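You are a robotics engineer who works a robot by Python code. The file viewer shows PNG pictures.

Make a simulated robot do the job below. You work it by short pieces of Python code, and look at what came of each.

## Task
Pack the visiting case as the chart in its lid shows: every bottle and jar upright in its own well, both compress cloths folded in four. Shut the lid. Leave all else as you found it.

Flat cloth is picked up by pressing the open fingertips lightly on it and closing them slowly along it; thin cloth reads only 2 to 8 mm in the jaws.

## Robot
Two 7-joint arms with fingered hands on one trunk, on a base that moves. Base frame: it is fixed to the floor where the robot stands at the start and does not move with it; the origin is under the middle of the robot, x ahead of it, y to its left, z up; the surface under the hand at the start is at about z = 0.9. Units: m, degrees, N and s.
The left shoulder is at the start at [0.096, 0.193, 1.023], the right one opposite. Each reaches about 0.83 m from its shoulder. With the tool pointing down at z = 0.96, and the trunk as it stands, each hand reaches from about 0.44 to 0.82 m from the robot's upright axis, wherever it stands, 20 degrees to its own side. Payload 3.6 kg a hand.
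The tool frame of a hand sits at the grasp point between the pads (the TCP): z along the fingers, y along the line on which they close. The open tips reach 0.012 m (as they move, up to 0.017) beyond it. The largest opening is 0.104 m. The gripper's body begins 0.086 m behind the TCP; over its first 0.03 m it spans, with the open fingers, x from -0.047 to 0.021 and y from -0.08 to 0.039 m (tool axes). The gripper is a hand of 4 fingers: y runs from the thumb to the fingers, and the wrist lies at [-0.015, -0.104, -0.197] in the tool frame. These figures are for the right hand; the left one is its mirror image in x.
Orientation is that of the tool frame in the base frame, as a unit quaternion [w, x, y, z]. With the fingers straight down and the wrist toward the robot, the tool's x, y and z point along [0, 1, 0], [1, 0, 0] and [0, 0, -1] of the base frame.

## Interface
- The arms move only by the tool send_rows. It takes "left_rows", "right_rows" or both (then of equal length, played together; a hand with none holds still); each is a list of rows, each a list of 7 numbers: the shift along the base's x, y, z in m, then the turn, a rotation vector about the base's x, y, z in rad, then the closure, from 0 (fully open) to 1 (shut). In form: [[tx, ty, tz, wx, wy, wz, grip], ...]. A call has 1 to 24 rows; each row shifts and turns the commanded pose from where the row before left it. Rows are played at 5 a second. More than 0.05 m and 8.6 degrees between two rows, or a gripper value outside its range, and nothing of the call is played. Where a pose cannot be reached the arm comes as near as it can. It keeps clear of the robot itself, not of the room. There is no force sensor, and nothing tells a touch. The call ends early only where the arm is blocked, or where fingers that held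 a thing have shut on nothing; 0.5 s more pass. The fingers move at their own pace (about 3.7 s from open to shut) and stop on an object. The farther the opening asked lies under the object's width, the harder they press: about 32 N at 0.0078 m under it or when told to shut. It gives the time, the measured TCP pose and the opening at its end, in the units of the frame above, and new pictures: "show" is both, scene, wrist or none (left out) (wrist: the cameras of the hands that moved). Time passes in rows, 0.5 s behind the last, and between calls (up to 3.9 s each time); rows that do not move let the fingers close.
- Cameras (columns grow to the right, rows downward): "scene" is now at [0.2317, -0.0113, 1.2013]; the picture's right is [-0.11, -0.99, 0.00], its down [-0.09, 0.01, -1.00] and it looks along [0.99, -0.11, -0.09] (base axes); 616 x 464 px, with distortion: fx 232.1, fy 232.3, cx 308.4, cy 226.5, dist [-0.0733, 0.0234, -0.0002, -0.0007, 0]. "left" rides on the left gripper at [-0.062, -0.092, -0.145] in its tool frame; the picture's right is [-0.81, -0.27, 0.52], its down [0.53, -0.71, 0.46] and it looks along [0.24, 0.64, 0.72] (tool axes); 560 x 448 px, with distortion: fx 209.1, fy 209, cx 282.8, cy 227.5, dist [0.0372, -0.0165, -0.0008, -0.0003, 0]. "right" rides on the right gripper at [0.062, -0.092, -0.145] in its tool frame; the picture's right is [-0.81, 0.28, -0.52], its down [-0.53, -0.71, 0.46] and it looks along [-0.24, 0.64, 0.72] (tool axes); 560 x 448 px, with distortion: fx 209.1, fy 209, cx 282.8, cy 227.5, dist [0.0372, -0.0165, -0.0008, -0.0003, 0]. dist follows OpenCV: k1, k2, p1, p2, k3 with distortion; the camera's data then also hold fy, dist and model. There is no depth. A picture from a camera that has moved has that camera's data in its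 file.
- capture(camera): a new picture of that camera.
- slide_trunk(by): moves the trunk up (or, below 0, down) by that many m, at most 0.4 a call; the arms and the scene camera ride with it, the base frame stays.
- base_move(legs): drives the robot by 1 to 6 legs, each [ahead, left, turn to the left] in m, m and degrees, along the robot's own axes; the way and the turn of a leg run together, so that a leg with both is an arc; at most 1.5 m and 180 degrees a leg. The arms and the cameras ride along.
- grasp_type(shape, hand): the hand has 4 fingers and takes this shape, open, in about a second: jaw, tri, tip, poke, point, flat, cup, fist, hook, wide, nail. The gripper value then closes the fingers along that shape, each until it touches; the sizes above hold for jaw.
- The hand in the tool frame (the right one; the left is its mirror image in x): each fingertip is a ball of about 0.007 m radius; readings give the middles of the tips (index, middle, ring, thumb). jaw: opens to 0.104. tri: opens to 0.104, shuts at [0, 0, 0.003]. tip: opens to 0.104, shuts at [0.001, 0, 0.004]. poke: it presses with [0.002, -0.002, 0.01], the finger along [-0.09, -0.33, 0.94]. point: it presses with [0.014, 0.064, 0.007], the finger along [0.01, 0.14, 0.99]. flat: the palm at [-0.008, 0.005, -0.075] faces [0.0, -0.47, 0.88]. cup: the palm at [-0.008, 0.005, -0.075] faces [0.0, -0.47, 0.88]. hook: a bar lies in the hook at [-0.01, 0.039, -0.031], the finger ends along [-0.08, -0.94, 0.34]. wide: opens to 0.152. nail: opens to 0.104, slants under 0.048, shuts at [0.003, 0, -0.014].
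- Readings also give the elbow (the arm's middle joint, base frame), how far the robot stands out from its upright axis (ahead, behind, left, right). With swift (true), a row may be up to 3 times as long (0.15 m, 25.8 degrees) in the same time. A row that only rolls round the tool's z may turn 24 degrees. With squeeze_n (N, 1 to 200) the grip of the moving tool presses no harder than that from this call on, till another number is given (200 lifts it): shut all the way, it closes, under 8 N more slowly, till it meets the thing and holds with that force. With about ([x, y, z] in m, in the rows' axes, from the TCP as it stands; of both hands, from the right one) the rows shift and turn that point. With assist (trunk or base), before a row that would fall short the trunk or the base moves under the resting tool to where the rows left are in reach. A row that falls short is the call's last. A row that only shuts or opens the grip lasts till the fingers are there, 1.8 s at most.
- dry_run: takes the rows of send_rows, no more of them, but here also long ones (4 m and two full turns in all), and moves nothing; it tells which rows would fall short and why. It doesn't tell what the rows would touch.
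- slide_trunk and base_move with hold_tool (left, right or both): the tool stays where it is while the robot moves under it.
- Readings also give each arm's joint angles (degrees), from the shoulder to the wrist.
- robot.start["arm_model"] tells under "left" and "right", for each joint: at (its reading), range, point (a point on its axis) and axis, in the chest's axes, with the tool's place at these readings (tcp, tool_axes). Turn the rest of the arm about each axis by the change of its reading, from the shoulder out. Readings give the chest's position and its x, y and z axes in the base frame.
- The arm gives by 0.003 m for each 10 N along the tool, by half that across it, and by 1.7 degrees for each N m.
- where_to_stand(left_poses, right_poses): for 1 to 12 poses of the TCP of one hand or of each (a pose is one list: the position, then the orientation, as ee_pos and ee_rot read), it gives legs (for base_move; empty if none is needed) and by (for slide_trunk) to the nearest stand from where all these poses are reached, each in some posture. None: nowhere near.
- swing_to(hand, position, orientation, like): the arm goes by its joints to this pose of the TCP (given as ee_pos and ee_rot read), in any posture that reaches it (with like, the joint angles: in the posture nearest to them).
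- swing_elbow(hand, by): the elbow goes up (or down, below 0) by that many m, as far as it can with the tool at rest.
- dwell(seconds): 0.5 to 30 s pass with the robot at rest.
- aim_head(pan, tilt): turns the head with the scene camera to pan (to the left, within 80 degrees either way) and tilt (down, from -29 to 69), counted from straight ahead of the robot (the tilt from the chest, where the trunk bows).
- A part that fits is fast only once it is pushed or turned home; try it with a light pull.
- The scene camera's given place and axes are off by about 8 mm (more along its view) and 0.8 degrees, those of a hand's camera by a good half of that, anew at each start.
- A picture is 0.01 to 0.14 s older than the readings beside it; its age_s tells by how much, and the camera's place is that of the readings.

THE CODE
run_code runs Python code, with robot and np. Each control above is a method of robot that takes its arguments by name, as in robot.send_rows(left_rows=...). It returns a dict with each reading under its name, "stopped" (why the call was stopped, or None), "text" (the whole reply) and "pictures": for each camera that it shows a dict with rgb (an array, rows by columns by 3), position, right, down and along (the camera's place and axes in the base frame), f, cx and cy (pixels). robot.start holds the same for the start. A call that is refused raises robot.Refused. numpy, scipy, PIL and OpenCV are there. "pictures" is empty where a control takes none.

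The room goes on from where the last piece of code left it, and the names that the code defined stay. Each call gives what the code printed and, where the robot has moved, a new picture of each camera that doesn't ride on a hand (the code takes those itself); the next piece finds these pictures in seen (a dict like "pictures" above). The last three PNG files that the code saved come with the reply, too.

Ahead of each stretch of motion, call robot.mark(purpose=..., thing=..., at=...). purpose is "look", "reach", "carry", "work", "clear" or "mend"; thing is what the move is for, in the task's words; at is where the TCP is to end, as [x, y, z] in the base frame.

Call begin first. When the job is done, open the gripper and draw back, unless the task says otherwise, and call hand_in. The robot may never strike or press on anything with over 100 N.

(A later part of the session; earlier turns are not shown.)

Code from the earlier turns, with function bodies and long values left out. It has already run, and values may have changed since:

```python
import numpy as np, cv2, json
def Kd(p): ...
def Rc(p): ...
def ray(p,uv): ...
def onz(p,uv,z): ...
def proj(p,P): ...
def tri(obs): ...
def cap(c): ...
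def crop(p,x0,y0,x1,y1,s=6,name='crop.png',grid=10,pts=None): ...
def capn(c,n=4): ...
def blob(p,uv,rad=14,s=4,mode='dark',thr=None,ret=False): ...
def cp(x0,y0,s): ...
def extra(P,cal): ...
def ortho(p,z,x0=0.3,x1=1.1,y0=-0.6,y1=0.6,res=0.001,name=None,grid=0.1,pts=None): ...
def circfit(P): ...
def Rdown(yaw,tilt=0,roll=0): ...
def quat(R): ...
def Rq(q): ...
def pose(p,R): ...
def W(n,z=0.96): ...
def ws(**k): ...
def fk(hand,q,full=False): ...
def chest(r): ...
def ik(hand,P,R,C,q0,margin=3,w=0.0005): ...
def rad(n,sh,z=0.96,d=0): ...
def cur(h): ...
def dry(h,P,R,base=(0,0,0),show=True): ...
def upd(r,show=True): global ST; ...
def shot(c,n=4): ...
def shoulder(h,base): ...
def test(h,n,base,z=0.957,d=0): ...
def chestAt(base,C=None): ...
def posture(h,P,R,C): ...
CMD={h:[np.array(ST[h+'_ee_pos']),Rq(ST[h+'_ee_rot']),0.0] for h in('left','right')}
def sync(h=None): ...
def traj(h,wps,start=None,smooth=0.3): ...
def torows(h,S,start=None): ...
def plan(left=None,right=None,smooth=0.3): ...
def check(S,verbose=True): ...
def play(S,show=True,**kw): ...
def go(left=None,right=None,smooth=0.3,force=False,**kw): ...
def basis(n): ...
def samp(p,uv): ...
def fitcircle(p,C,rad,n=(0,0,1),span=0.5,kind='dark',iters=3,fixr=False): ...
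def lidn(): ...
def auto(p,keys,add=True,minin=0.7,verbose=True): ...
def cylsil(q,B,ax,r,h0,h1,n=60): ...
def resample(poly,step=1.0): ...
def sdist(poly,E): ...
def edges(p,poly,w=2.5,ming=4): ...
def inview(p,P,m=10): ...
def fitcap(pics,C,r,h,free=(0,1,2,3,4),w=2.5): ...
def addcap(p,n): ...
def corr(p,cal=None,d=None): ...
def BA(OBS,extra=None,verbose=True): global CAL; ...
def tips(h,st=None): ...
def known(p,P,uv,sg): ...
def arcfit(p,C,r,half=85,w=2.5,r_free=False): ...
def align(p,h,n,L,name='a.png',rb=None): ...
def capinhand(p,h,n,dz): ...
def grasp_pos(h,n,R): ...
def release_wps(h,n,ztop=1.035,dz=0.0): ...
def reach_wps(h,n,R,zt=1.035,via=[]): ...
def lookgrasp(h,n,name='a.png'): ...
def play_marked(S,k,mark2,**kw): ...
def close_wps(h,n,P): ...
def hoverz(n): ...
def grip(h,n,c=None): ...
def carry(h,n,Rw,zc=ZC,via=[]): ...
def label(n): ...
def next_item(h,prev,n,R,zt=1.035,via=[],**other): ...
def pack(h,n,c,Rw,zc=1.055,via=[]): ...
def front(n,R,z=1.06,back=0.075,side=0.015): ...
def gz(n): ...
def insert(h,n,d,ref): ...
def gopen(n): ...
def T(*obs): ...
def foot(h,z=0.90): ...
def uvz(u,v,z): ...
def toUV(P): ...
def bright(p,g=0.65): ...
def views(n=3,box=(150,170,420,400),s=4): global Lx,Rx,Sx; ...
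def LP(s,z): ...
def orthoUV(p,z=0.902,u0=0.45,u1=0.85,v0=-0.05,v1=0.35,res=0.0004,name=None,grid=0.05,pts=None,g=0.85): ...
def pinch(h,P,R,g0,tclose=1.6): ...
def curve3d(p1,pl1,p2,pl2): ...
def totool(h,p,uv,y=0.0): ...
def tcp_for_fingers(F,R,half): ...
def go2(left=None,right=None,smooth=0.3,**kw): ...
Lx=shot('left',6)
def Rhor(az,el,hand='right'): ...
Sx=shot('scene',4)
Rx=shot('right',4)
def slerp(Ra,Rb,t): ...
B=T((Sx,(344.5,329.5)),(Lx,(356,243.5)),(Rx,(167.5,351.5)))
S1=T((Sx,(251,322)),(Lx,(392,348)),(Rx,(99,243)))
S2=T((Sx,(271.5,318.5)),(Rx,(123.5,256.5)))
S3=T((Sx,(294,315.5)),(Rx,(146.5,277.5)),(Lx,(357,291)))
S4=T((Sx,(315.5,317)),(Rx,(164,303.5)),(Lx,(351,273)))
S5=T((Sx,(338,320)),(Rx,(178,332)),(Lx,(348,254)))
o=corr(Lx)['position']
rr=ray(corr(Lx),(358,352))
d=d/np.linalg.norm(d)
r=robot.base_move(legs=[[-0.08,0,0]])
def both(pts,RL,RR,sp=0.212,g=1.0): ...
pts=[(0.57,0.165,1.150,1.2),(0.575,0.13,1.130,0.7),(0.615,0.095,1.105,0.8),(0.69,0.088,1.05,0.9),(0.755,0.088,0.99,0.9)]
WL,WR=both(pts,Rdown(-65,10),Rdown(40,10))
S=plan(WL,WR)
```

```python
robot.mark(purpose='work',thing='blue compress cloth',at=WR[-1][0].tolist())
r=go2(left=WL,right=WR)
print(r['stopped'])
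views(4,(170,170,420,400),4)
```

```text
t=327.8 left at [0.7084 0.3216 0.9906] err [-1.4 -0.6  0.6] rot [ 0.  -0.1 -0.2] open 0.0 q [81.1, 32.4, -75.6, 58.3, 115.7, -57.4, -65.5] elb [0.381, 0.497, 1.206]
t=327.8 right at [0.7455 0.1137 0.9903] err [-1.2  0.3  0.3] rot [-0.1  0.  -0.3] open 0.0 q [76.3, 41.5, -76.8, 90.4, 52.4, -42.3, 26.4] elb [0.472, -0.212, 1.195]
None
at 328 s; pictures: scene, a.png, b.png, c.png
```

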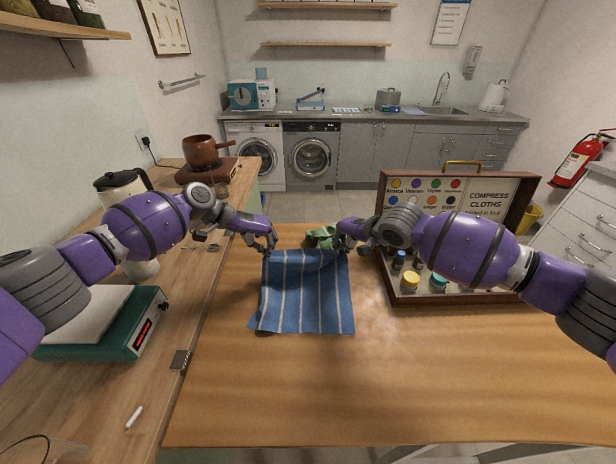

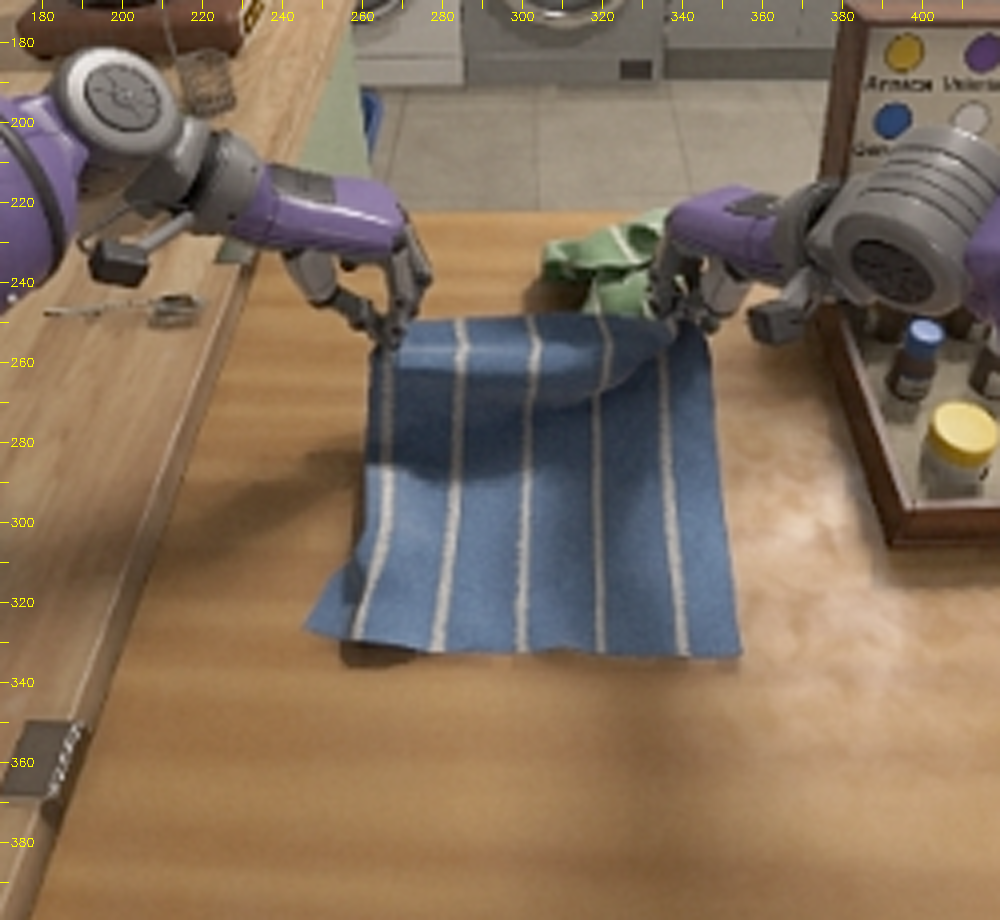

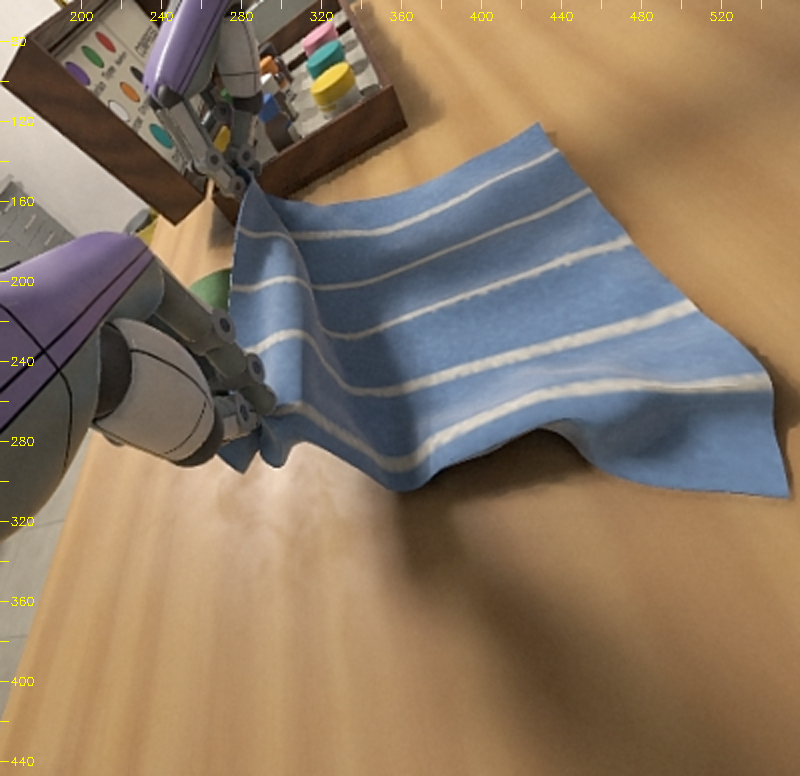

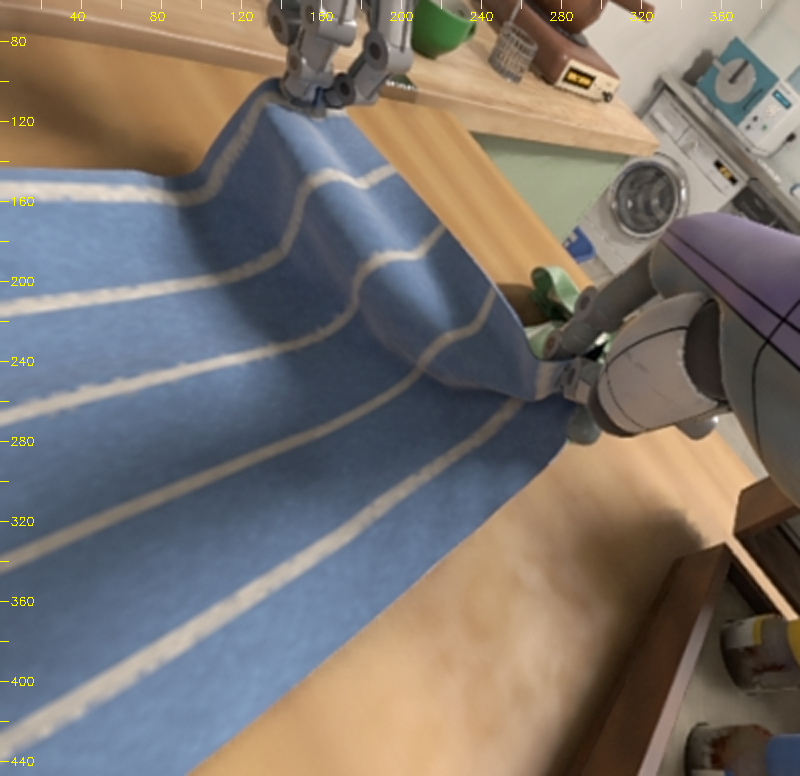

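```python
pts=[(0.75,0.10,1.08,0.9),(0.745,0.115,1.165,1.1)]
WL,WR=both(pts,Rdown(-65,10),Rdown(40,10),sp=0.216)
robot.mark(purpose='work',thing='blue compress cloth',at=WR[-1][0].tolist())
r=go2(left=WL,right=WR)
print(r['stopped'])
views(4,(200,170,400,330),5)
```

```text
t=330.7 left at [0.6941 0.3482 1.1657] err [-0.9 -0.8  0.7] rot [ 0.  -0.1 -0.2] open 0.0 q [98.0, 39.6, -74.3, 66.9, 118.0, -70.2, -51.9] elb [0.369, 0.53, 1.289]
t=330.7 right at [0.7317 0.1361 1.166 ] err [-0.8 -0.2  1. ] rot [-0.   0.1 -0.2] open 0.0 q [93.2, 40.5, -70.2, 97.6, 64.8, -62.7, 28.0] elb [0.494, -0.204, 1.27]
None
at 332 s; pictures: scene, a.png, b.png, c.png
```

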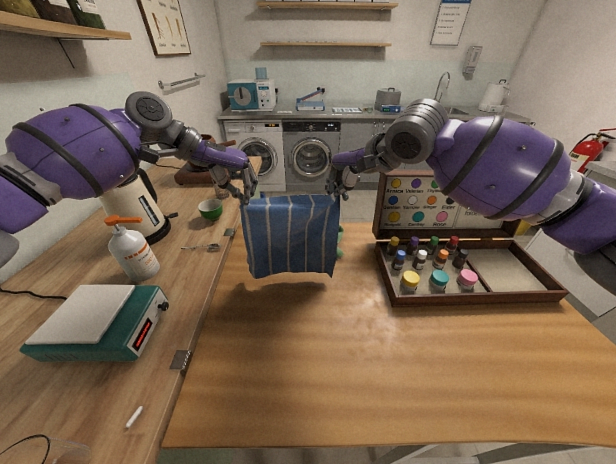

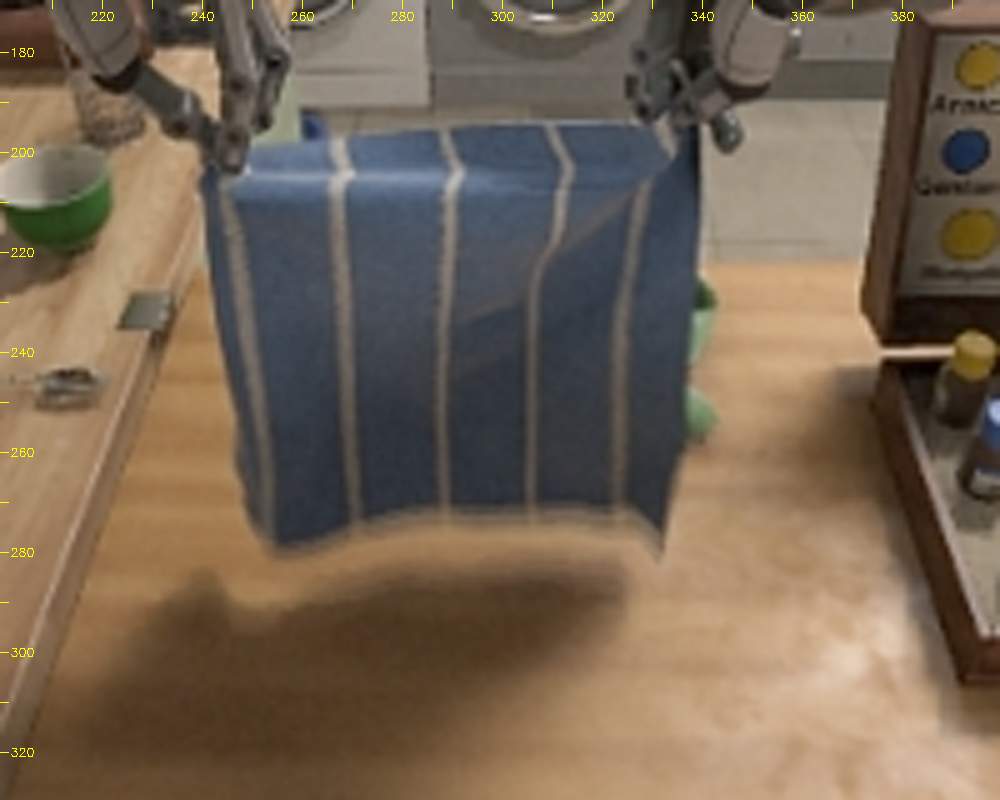

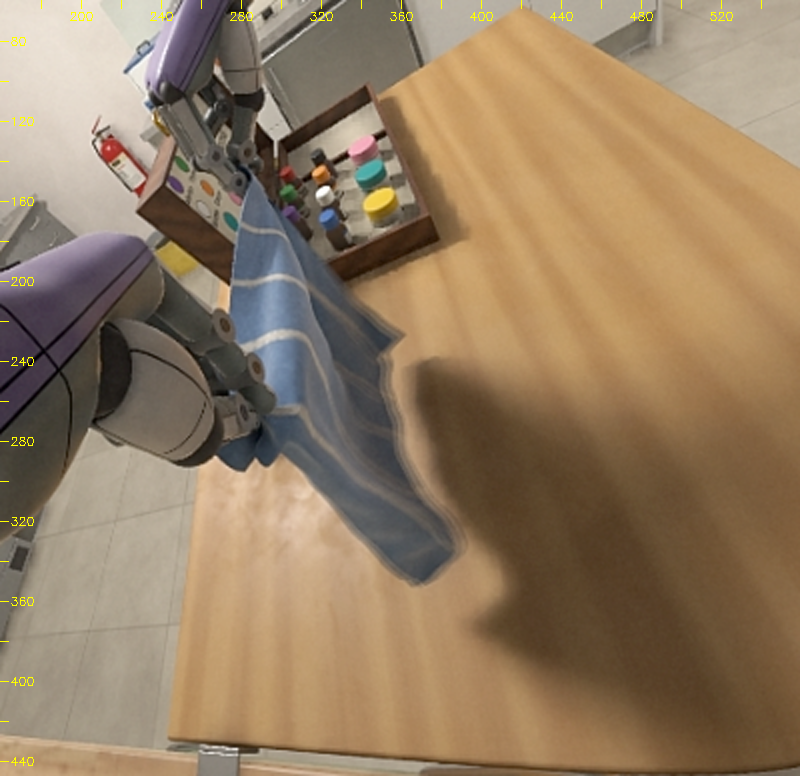

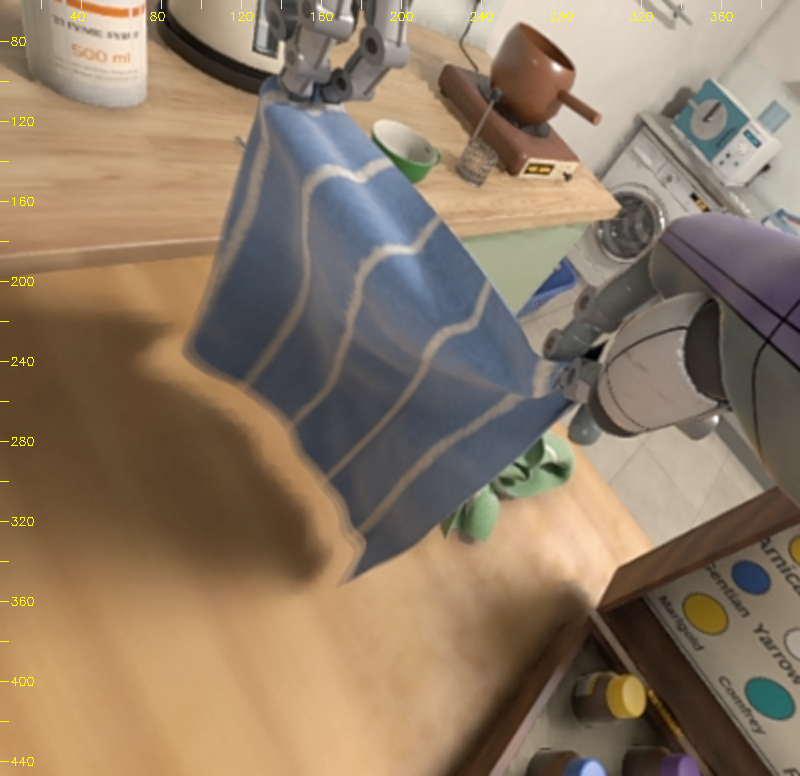

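```python
pts=[(0.752,0.115,1.137,0.9),(0.725,0.122,1.126,0.6),(0.675,0.125,1.095,0.6),(0.605,0.125,1.04,0.8),(0.55,0.125,0.985,0.8)]
WL,WR=both(pts,Rdown(-65,10),Rdown(40,10),sp=0.216)
robot.mark(purpose='work',thing='blue compress cloth',at=WR[-1][0].tolist())
r=go2(left=WL,right=WR)
print(r['stopped'])
views(4,(190,220,390,380),5)
```

```text
t=336.6 left at [0.5    0.3246 0.9855] err [-1.2 -0.4  0.5] rot [ 0.  -0.1 -0.2] open 0.0 q [73.8, 68.9, -83.4, 116.2, 104.2, -37.7, -44.9] elb [0.221, 0.608, 1.234]
t=336.6 right at [0.538  0.1127 0.9859] err [-0.7  0.5  0.9] rot [ 0.1  0.1 -0.2] open 0.0 q [63.8, 54.6, -80.5, 136.3, 20.5, -62.2, 59.9] elb [0.416, -0.275, 1.175]
None
at 337 s; pictures: scene, a.png, b.png, c.png
```

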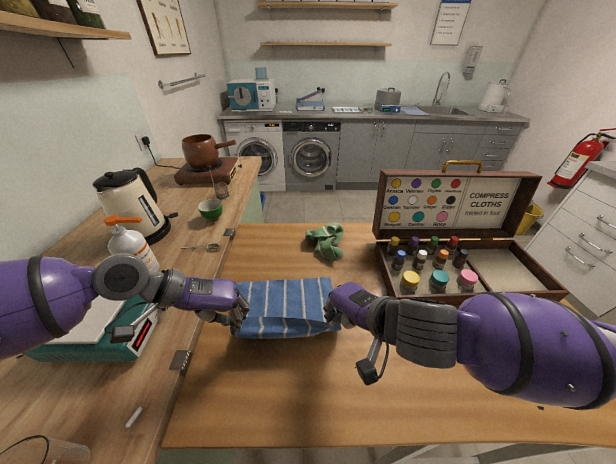

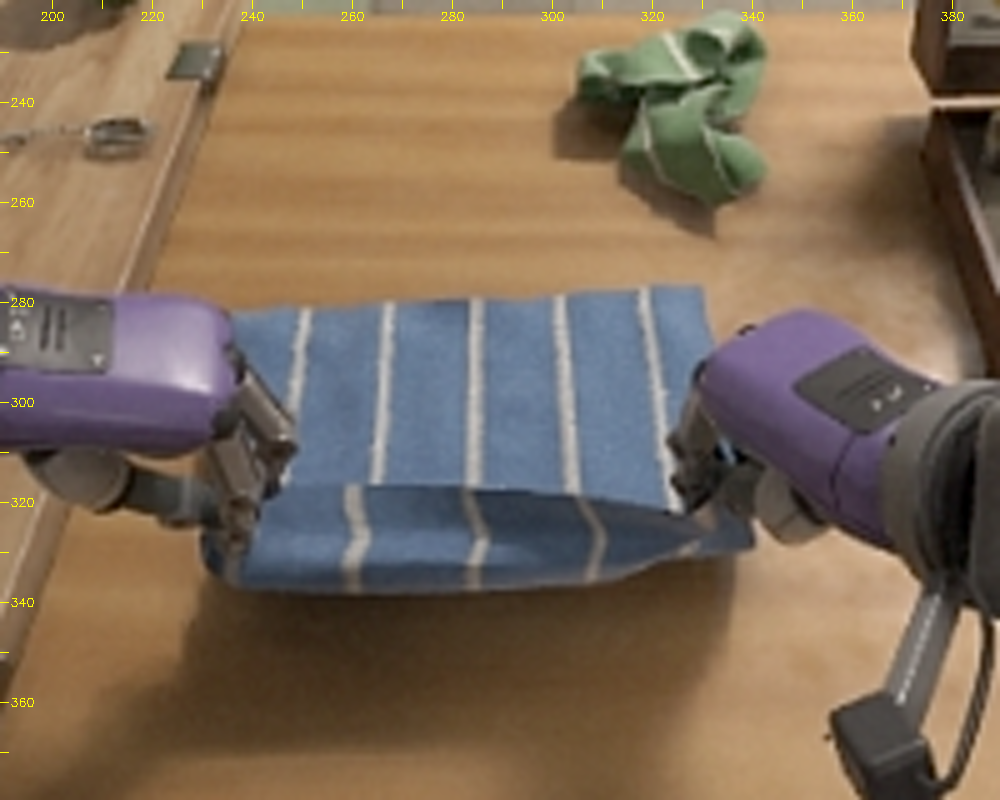

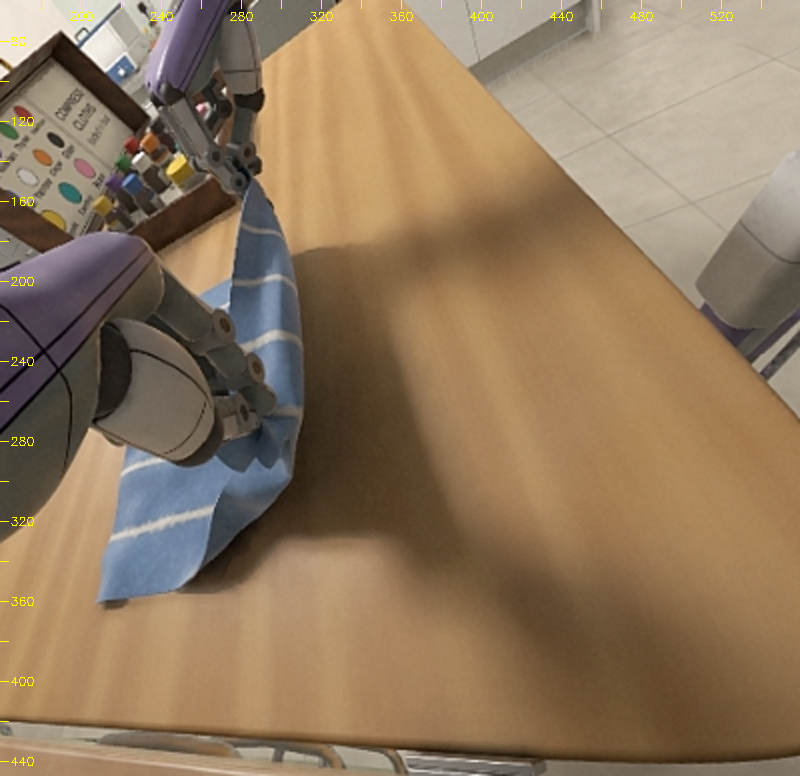

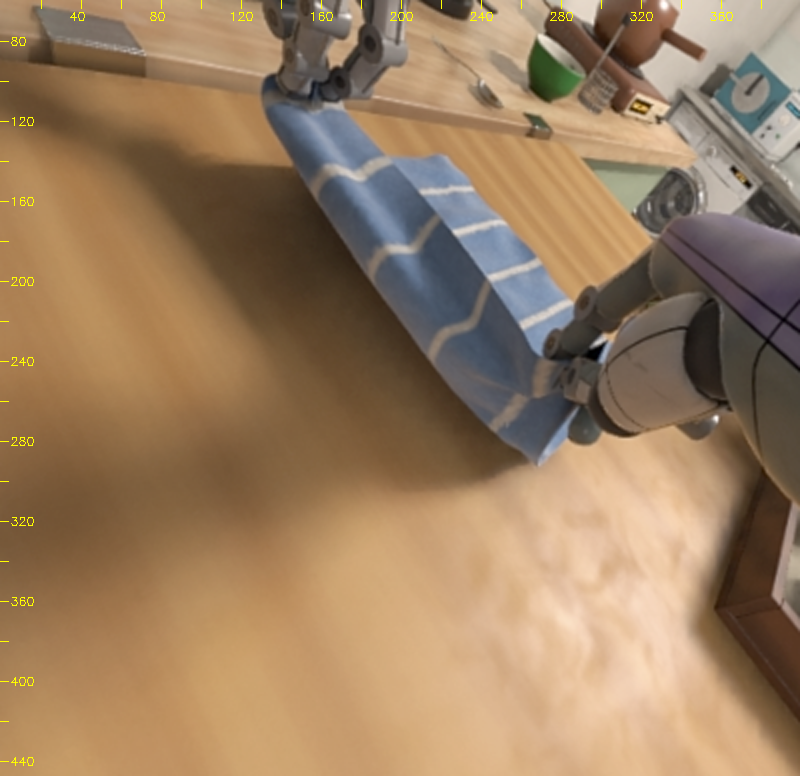

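```python
for nm,uv in [('B',(330.3,277)),('s5',(318.5,277.2)),('s4',(301.5,278.7)),('s3',(285,279.3)),('s2',(267.5,280.3)),('s1',(251,281.3))]:
    print(nm,toUV(onz(corr(Sx),uv,0.902)).round(4))
D=T((Lx,(208.5,360.5)),(Rx,(222,137))); print('D',toUV(D))
print('D on table',toUV(onz(corr(Lx),(208.5,360.5),0.904)))
for nm,a,b in [('top2',(260,316.5),(194,139)),('top3',(283.5,317.3),(219,168.5)),('top4',(305.5,319),(243,201))]:
    print(nm,toUV(T((Sx,a),(Rx,b))))
print(toUV(cur('left')[0]),toUV(cur('right')[0]))
crop(bright(Lx,0.7),200,220,340,370,6,'b.png')
crop(bright(Rx,0.7),210,190,340,310,7,'c.png')
orthoUV(Sx,0.902,0.5,0.85,-0.08,0.32,0.0004,'a.png')
```

```text
B [0.7347 0.0125 0.902 ]
s5 [0.7345 0.0467 0.902 ]
s4 [0.7296 0.0959 0.902 ]
s3 [0.7278 0.1432 0.902 ]
s2 [0.7245 0.193  0.902 ]
s1 [0.721  0.2398 0.902 ]
[0.6549 0.3999 0.9049] [[0.4, 0.0], [0.2, -0.2]]
D [0.71441105 0.28009194 0.90490962]
D on table [0.71634657 0.27973691 0.904     ]
[0.5287 0.2783 0.974 ] [[0.0, -0.1], [-0.1, -0.0]]
top2 [0.56900577 0.18228505 0.97399318]
[0.5309 0.2262 0.9824] [[0.0, -0.1], [-0.1, -0.0]]
top3 [0.56207855 0.13058264 0.98237565]
[0.5315 0.1793 0.9878] [[0.0, -0.0], [-0.0, -0.0]]
top4 [0.55454166 0.08430424 0.98783061]
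[0.54877007 0.23284451 0.9855    ] [0.54939672 0.01756511 0.9859    ]
at 337 s; pictures: b.png, c.png, a.png
```

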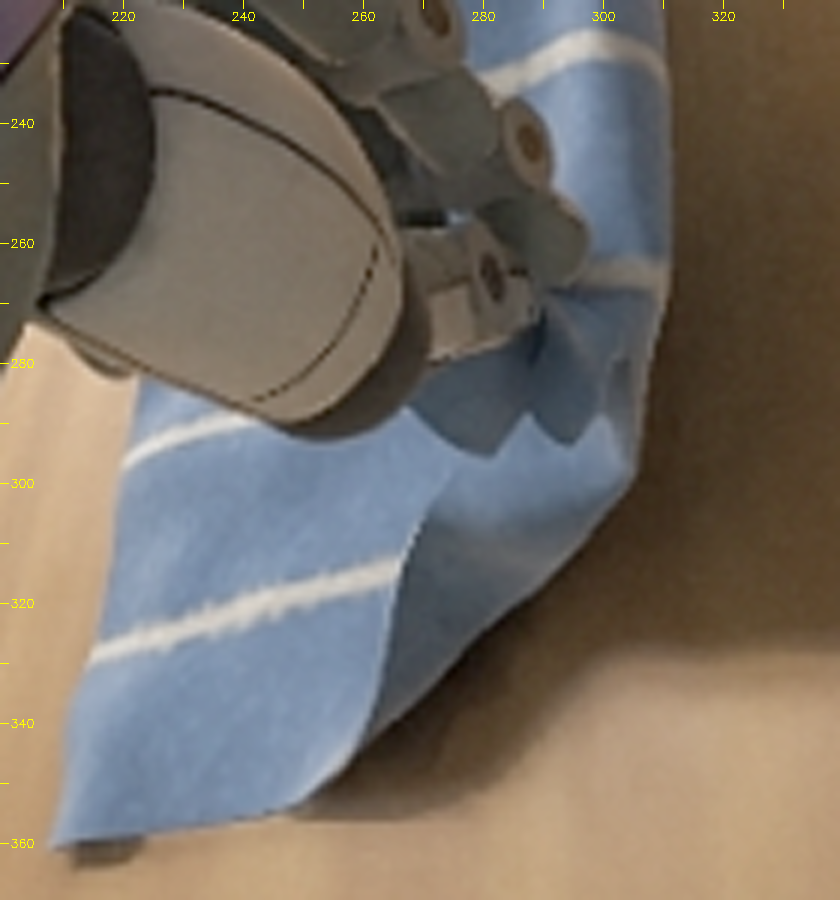

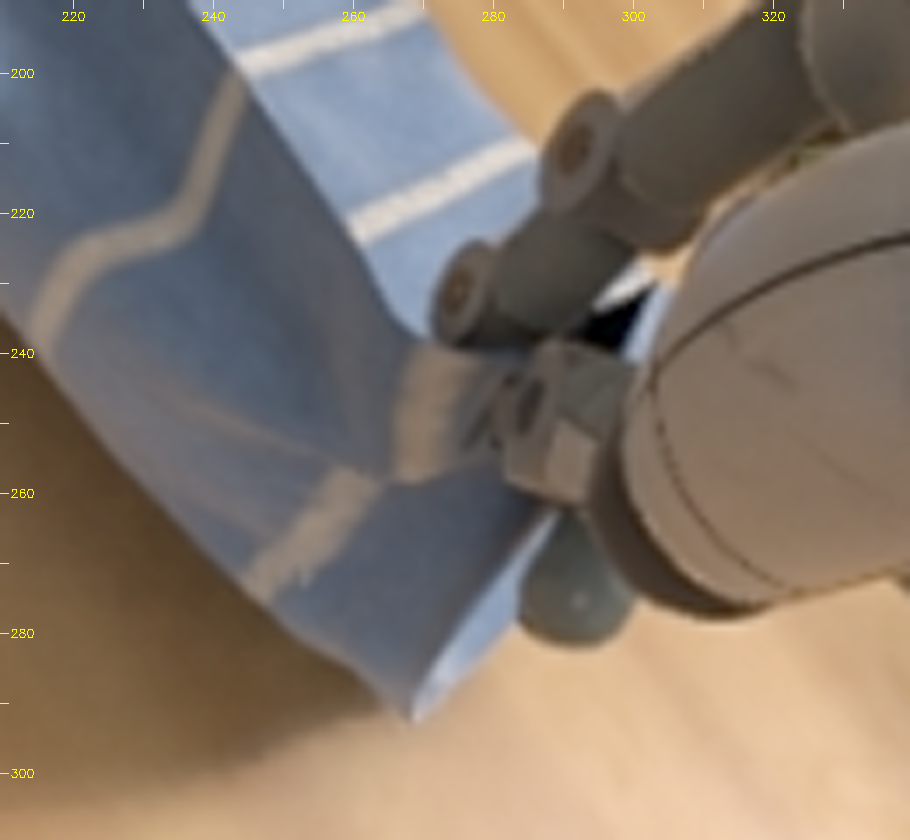

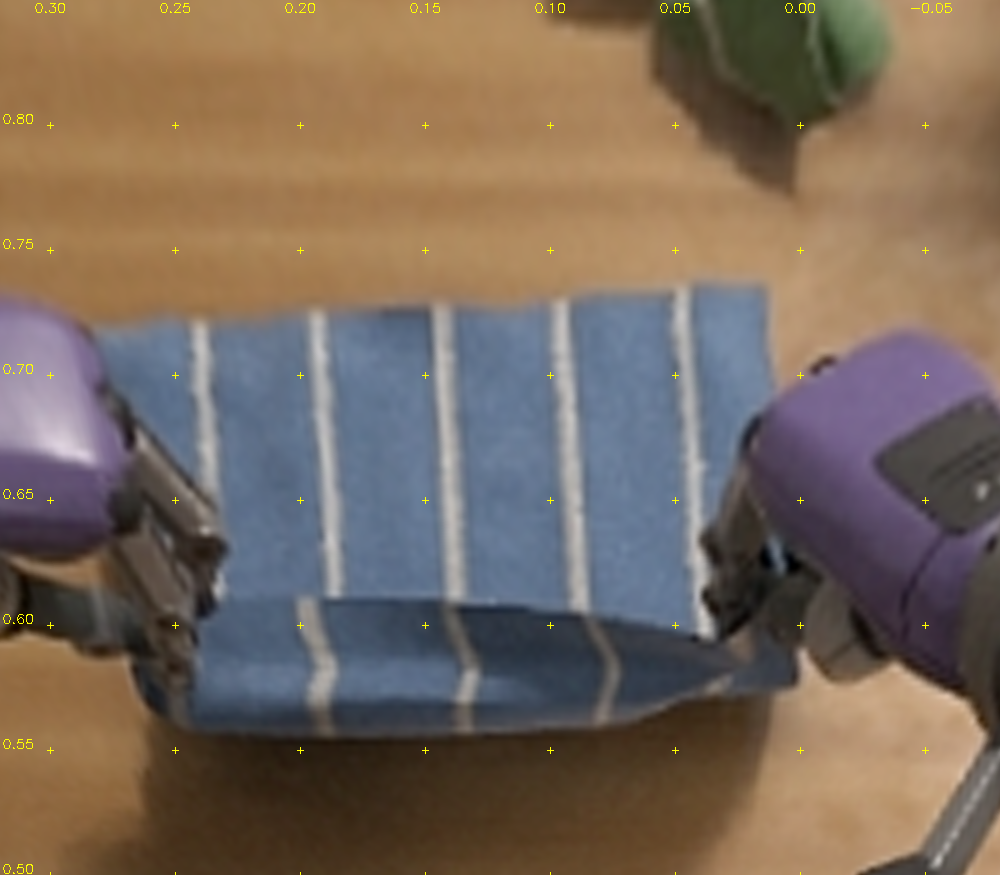

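```python
WL=[(uvz(0.595,0.238,0.995),Rdown(-68,8),1.0,1.0,0.6),(uvz(0.655,0.244,0.972),Rdown(-72,6),1.0,1.0,0.7),(uvz(0.695,0.247,0.928),Rdown(-75,5),1.0,1.0,0.8)]
WR=[(uvz(0.602,0.022,0.998),Rdown(38,5),1.0,1.0,0.6),(uvz(0.668,0.027,0.976),Rdown(34,-8),1.0,1.0,0.7),(uvz(0.712,0.031,0.930),Rdown(30,-20),1.0,1.0,0.8)]
robot.mark(purpose='work',thing='blue compress cloth',at=WR[-1][0].tolist())
r=go2(left=WL,right=WR)
print(r['stopped'])
views(4,(200,230,380,370),5)
print(toUV(tips('right')),toUV(tips('left')))
```

```text
t=339.6 left at [0.6409 0.3631 0.9286] err [-0.7 -0.8  0.6] rot [ 0.2 -0.2  0.2] open 0.0 q [75.5, 39.7, -78.7, 64.1, 116.5, -60.3, -76.7] elb [0.346, 0.525, 1.19]
t=339.6 right at [0.6946 0.1547 0.9309] err [-1.2  0.5  0.9] rot [ 0.2 -0.2  0.1] open 0.0 q [79.0, 21.0, -80.0, 70.8, 61.2, -69.7, 30.6] elb [0.503, -0.105, 1.188]
None
[[0.71571387 0.04681358 0.92149633]
 [0.70984953 0.0202621  0.93786025]
 [0.73694594 0.01338132 0.99458   ]
 [0.72403572 0.03855869 0.93064037]] [[0.68588838 0.24301938 0.9262645 ]
 [0.70397124 0.2408008  0.92477181]
 [0.71874485 0.25798212 0.99415698]
 [0.69590239 0.24656059 0.92759468]]
at 340 s; pictures: scene, a.png, b.png, c.png
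```

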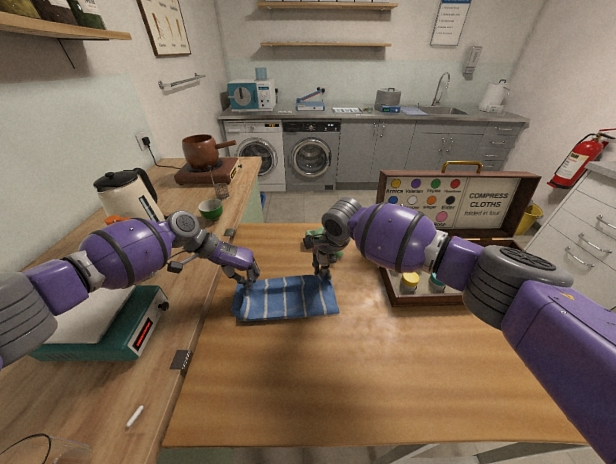

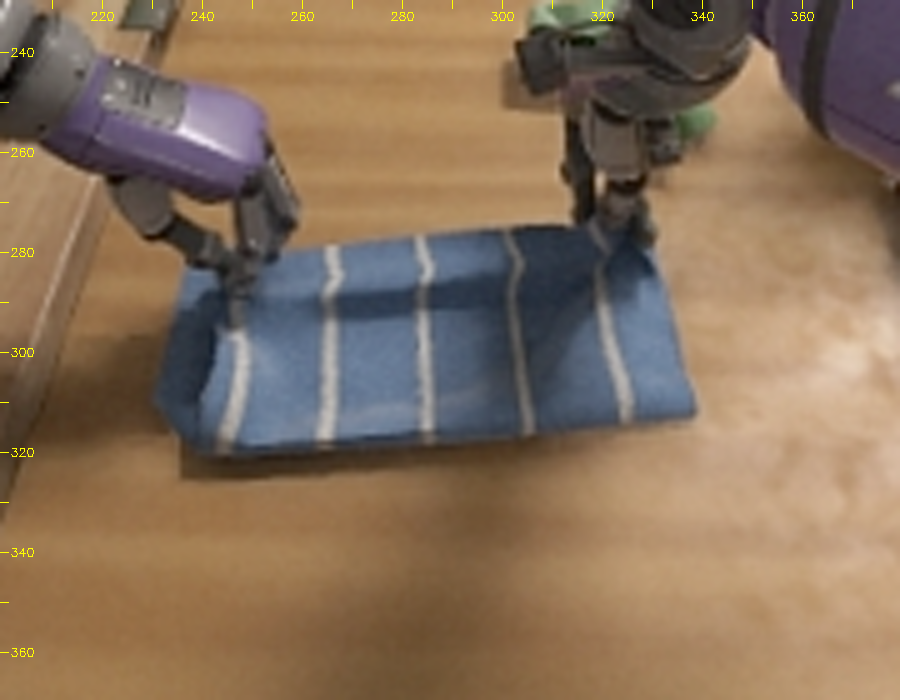

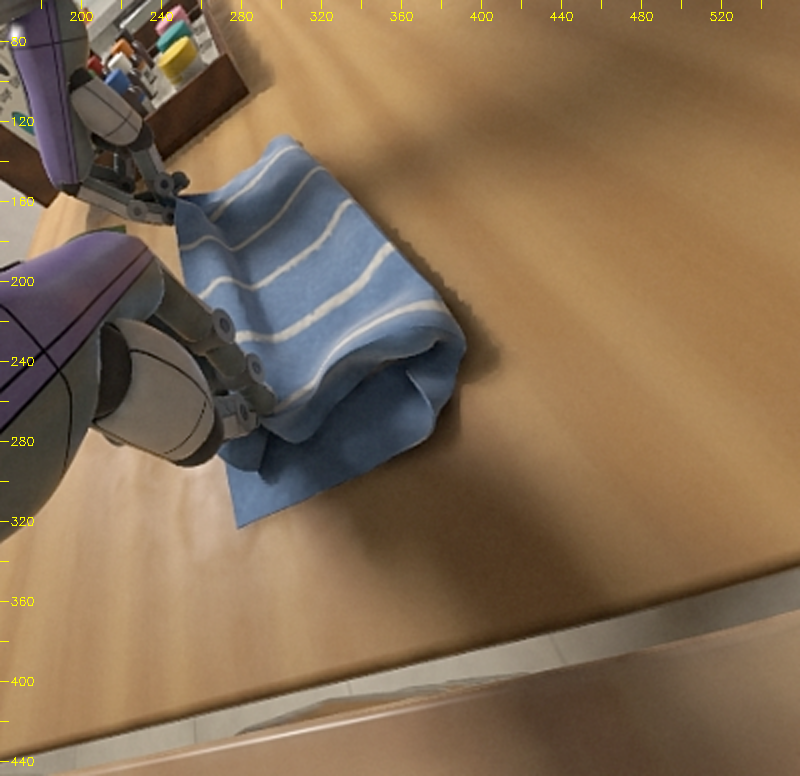

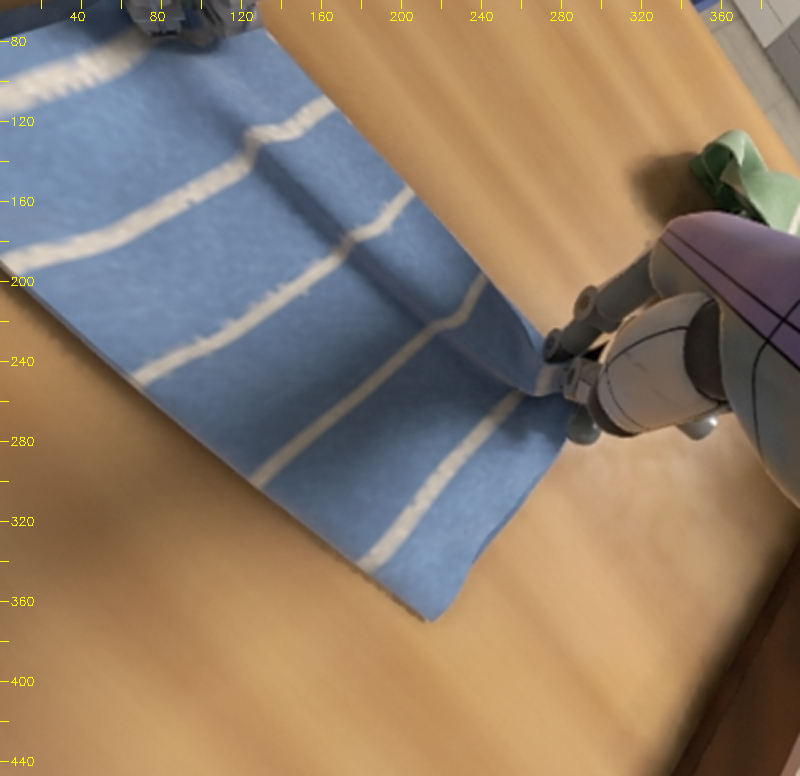

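```python
for nm,a,b in [('top2',(266,278.5),(165,110)),('top3',(283.5,276.5),(204.5,154.5)),('top4',(301,275.3),(241,196))]:
    print(nm,toUV(T((Sx,a),(Rx,b))))
print('D',toUV(onz(corr(Lx),(278.5,323.5),0.903)))
crop(bright(Lx,0.6),250,190,410,335,6,'b.png')
crop(bright(Sx,0.6),220,265,290,330,12,'a.png')
orthoUV(Sx,0.91,0.5,0.85,-0.08,0.32,0.0004,'c.png')
```

```text
[0.6751 0.3175 0.9147] [[0.1, 0.1], [0.0, -0.3]]
top2 [0.72001252 0.19542696 0.91466371]
[0.6837 0.268  0.923 ] [[0.2, 0.1], [-0.0, -0.7]]
top3 [0.71982922 0.14521863 0.9230424 ]
[0.6913 0.2208 0.9295] [[-0.3, -0.1], [0.4, 1.0]]
top4 [0.71918638 0.09740627 0.92948168]
D [0.71975302 0.28198342 0.903     ]
at 340 s; pictures: b.png, a.png, c.png
```

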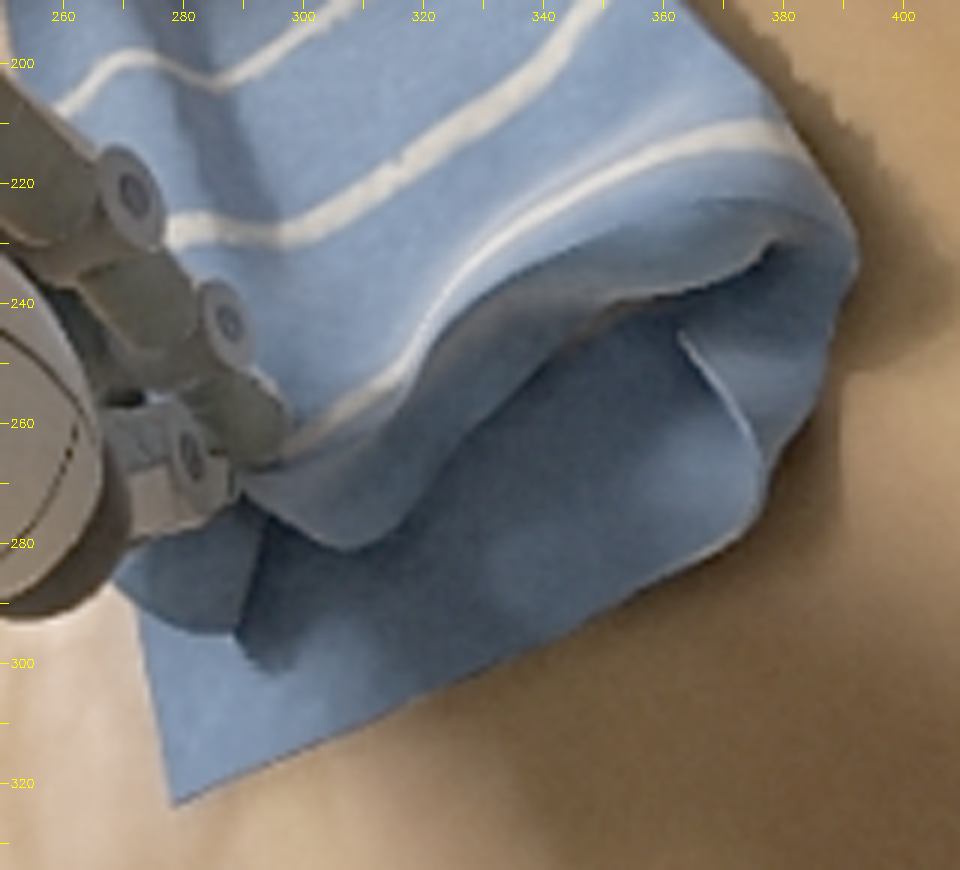

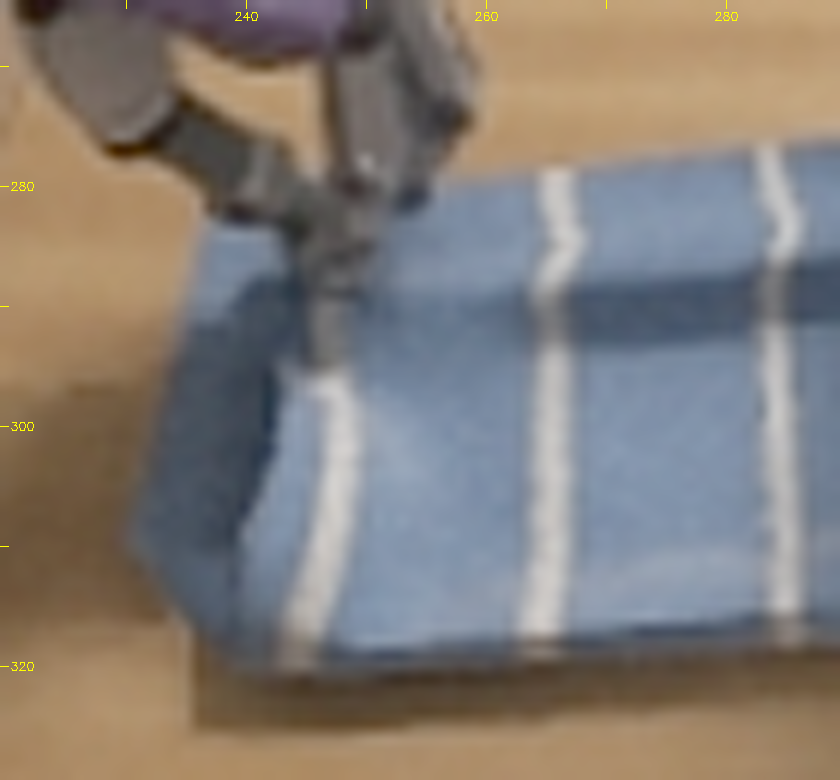

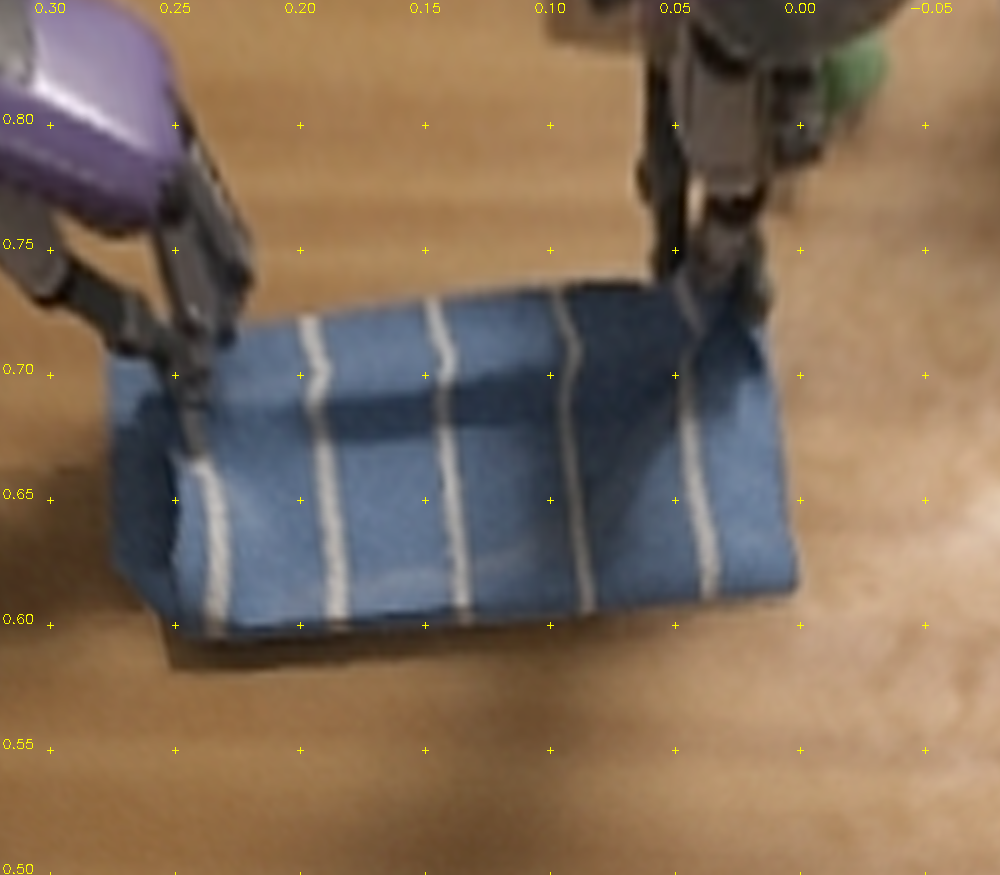

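```python
RL=Rdown(-78,0); RR=Rdown(30,-20)
WL=[(uvz(0.697,0.248,0.920),RL,1.0,1.0,0.4),(uvz(0.697,0.266,0.9195),RL,0.58,1.0,1.7),(uvz(0.69,0.275,0.97),RL,0.58,1.0,0.6),(uvz(0.62,0.29,1.07),Rdown(-50,10),0.58,1.0,1.0)]
WR=[(uvz(0.714,0.031,0.928),RR,1.0,1.0,0.4),(uvz(0.718,0.031,0.928),RR,0.72,1.0,1.2),(uvz(0.750,0.036,0.938),RR,0.66,1.0,0.6),(uvz(0.745,0.03,0.99),Rdown(40,-8),0.55,1.0,0.6),(uvz(0.68,0.03,1.04),Rdown(75,3),0.35,1.0,0.9)]
robot.mark(purpose='clear',thing='blue compress cloth',at=WR[-1][0].tolist())
r=go2(left=WL,right=WR)
print(r['stopped'])
views(4,(200,230,380,370),5)
orthoUV(Sx,0.907,0.5,0.85,-0.08,0.32,0.0004,'c.png')
crop(bright(Rx,0.8),0,100,420,448,2,'b.png',grid=20)
```

```text
t=344.2 left at [0.5591 0.3935 1.0706] err [-1.1  0.2  0.6] rot [0.1 0.  0. ] open 0.0422 q [82.8, 71.8, -77.2, 109.6, 106.3, -45.2, -32.9] elb [0.214, 0.614, 1.264]
t=344.2 right at [0.6632 0.1475 1.0405] err [-1.3 -0.1  0.5] rot [-0.2  0.2  0.1] open 0.0679 q [80.2, 39.8, -71.6, 93.6, 85.4, -57.0, -17.5] elb [0.483, -0.2029, 1.213]
None
at 344 s; pictures: scene, a.png, c.png, b.png
```

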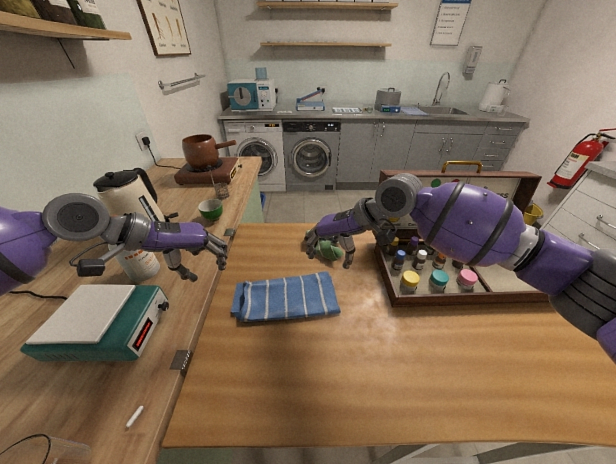

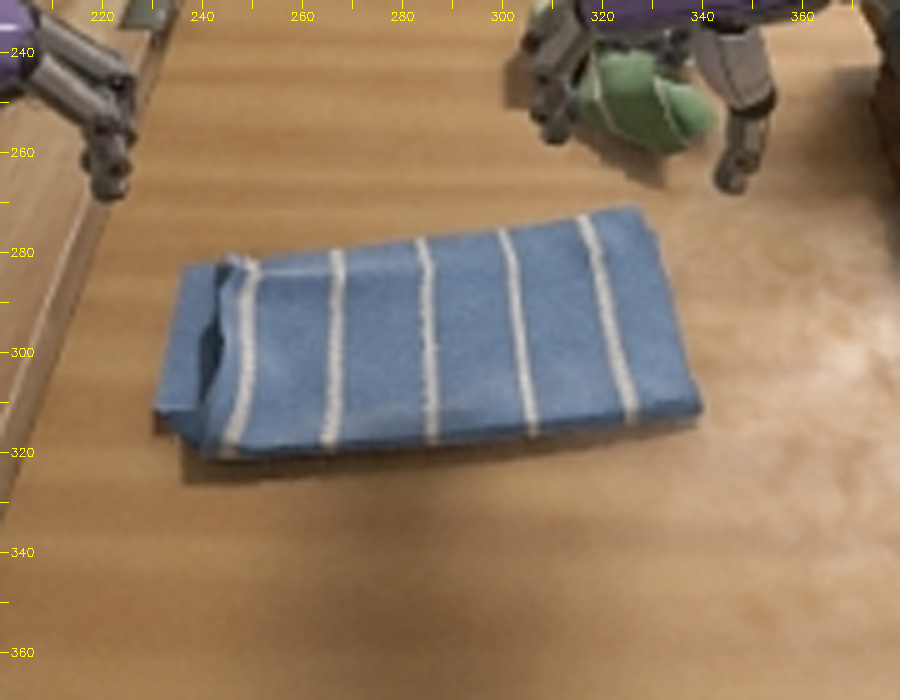

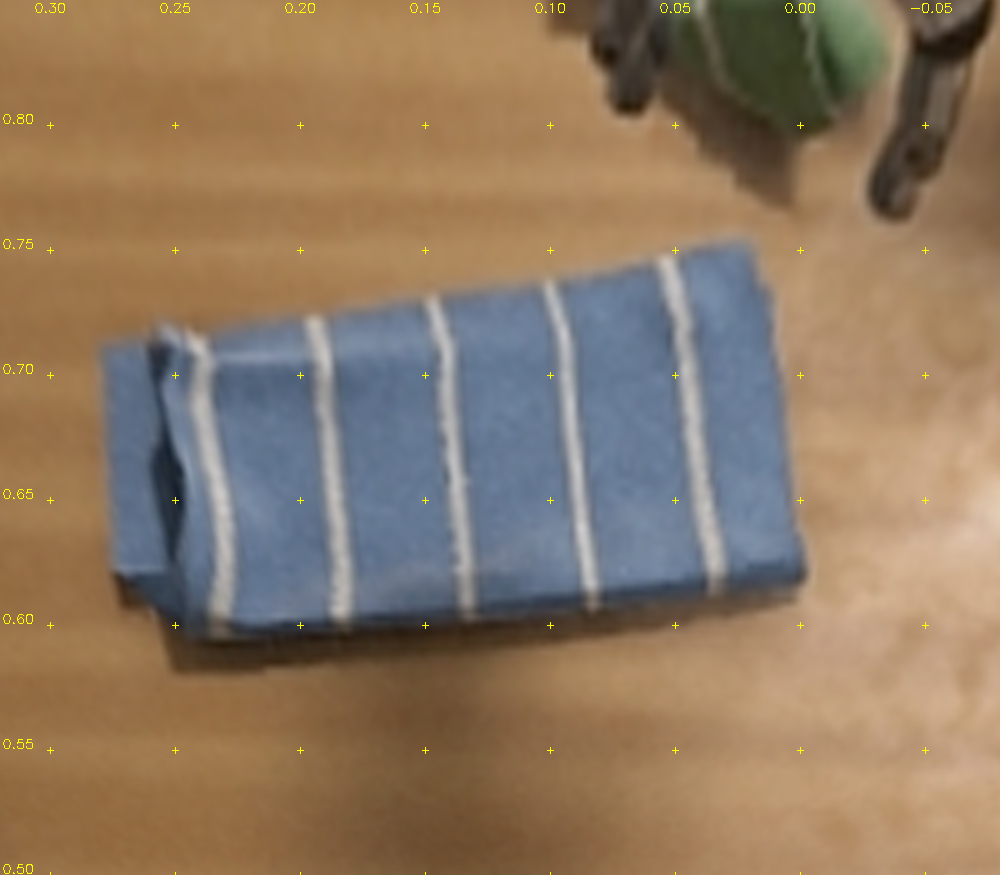

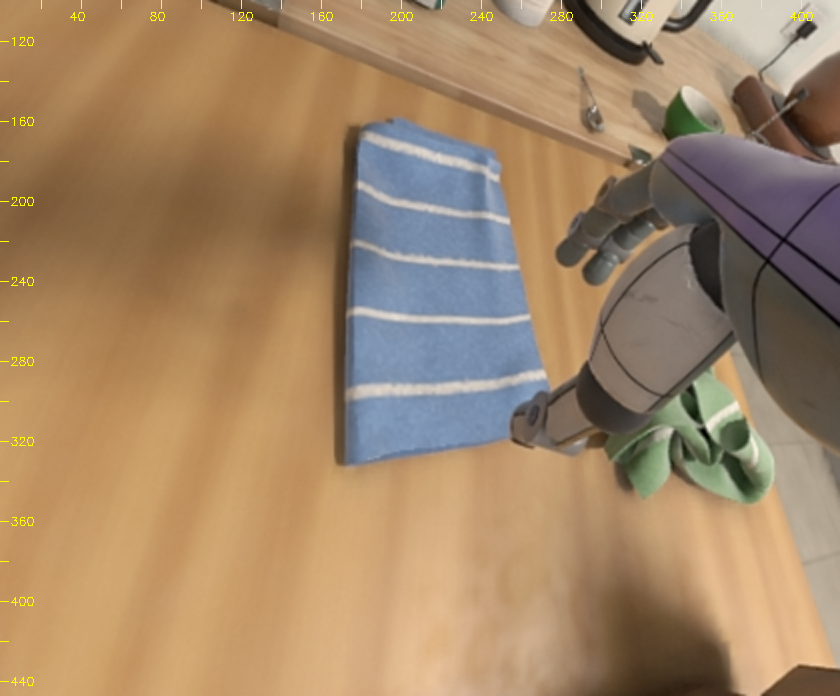

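```python
crop(bright(Lx,0.7),220,200,460,448,4,'a.png')
crop(bright(Rx,0.8),290,270,400,365,9,'b.png')
RXg=Rx
crop(bright(Rx,0.8),160,145,290,345,5,'c.png')
```

```text
at 344 s; pictures: a.png, b.png, c.png
```

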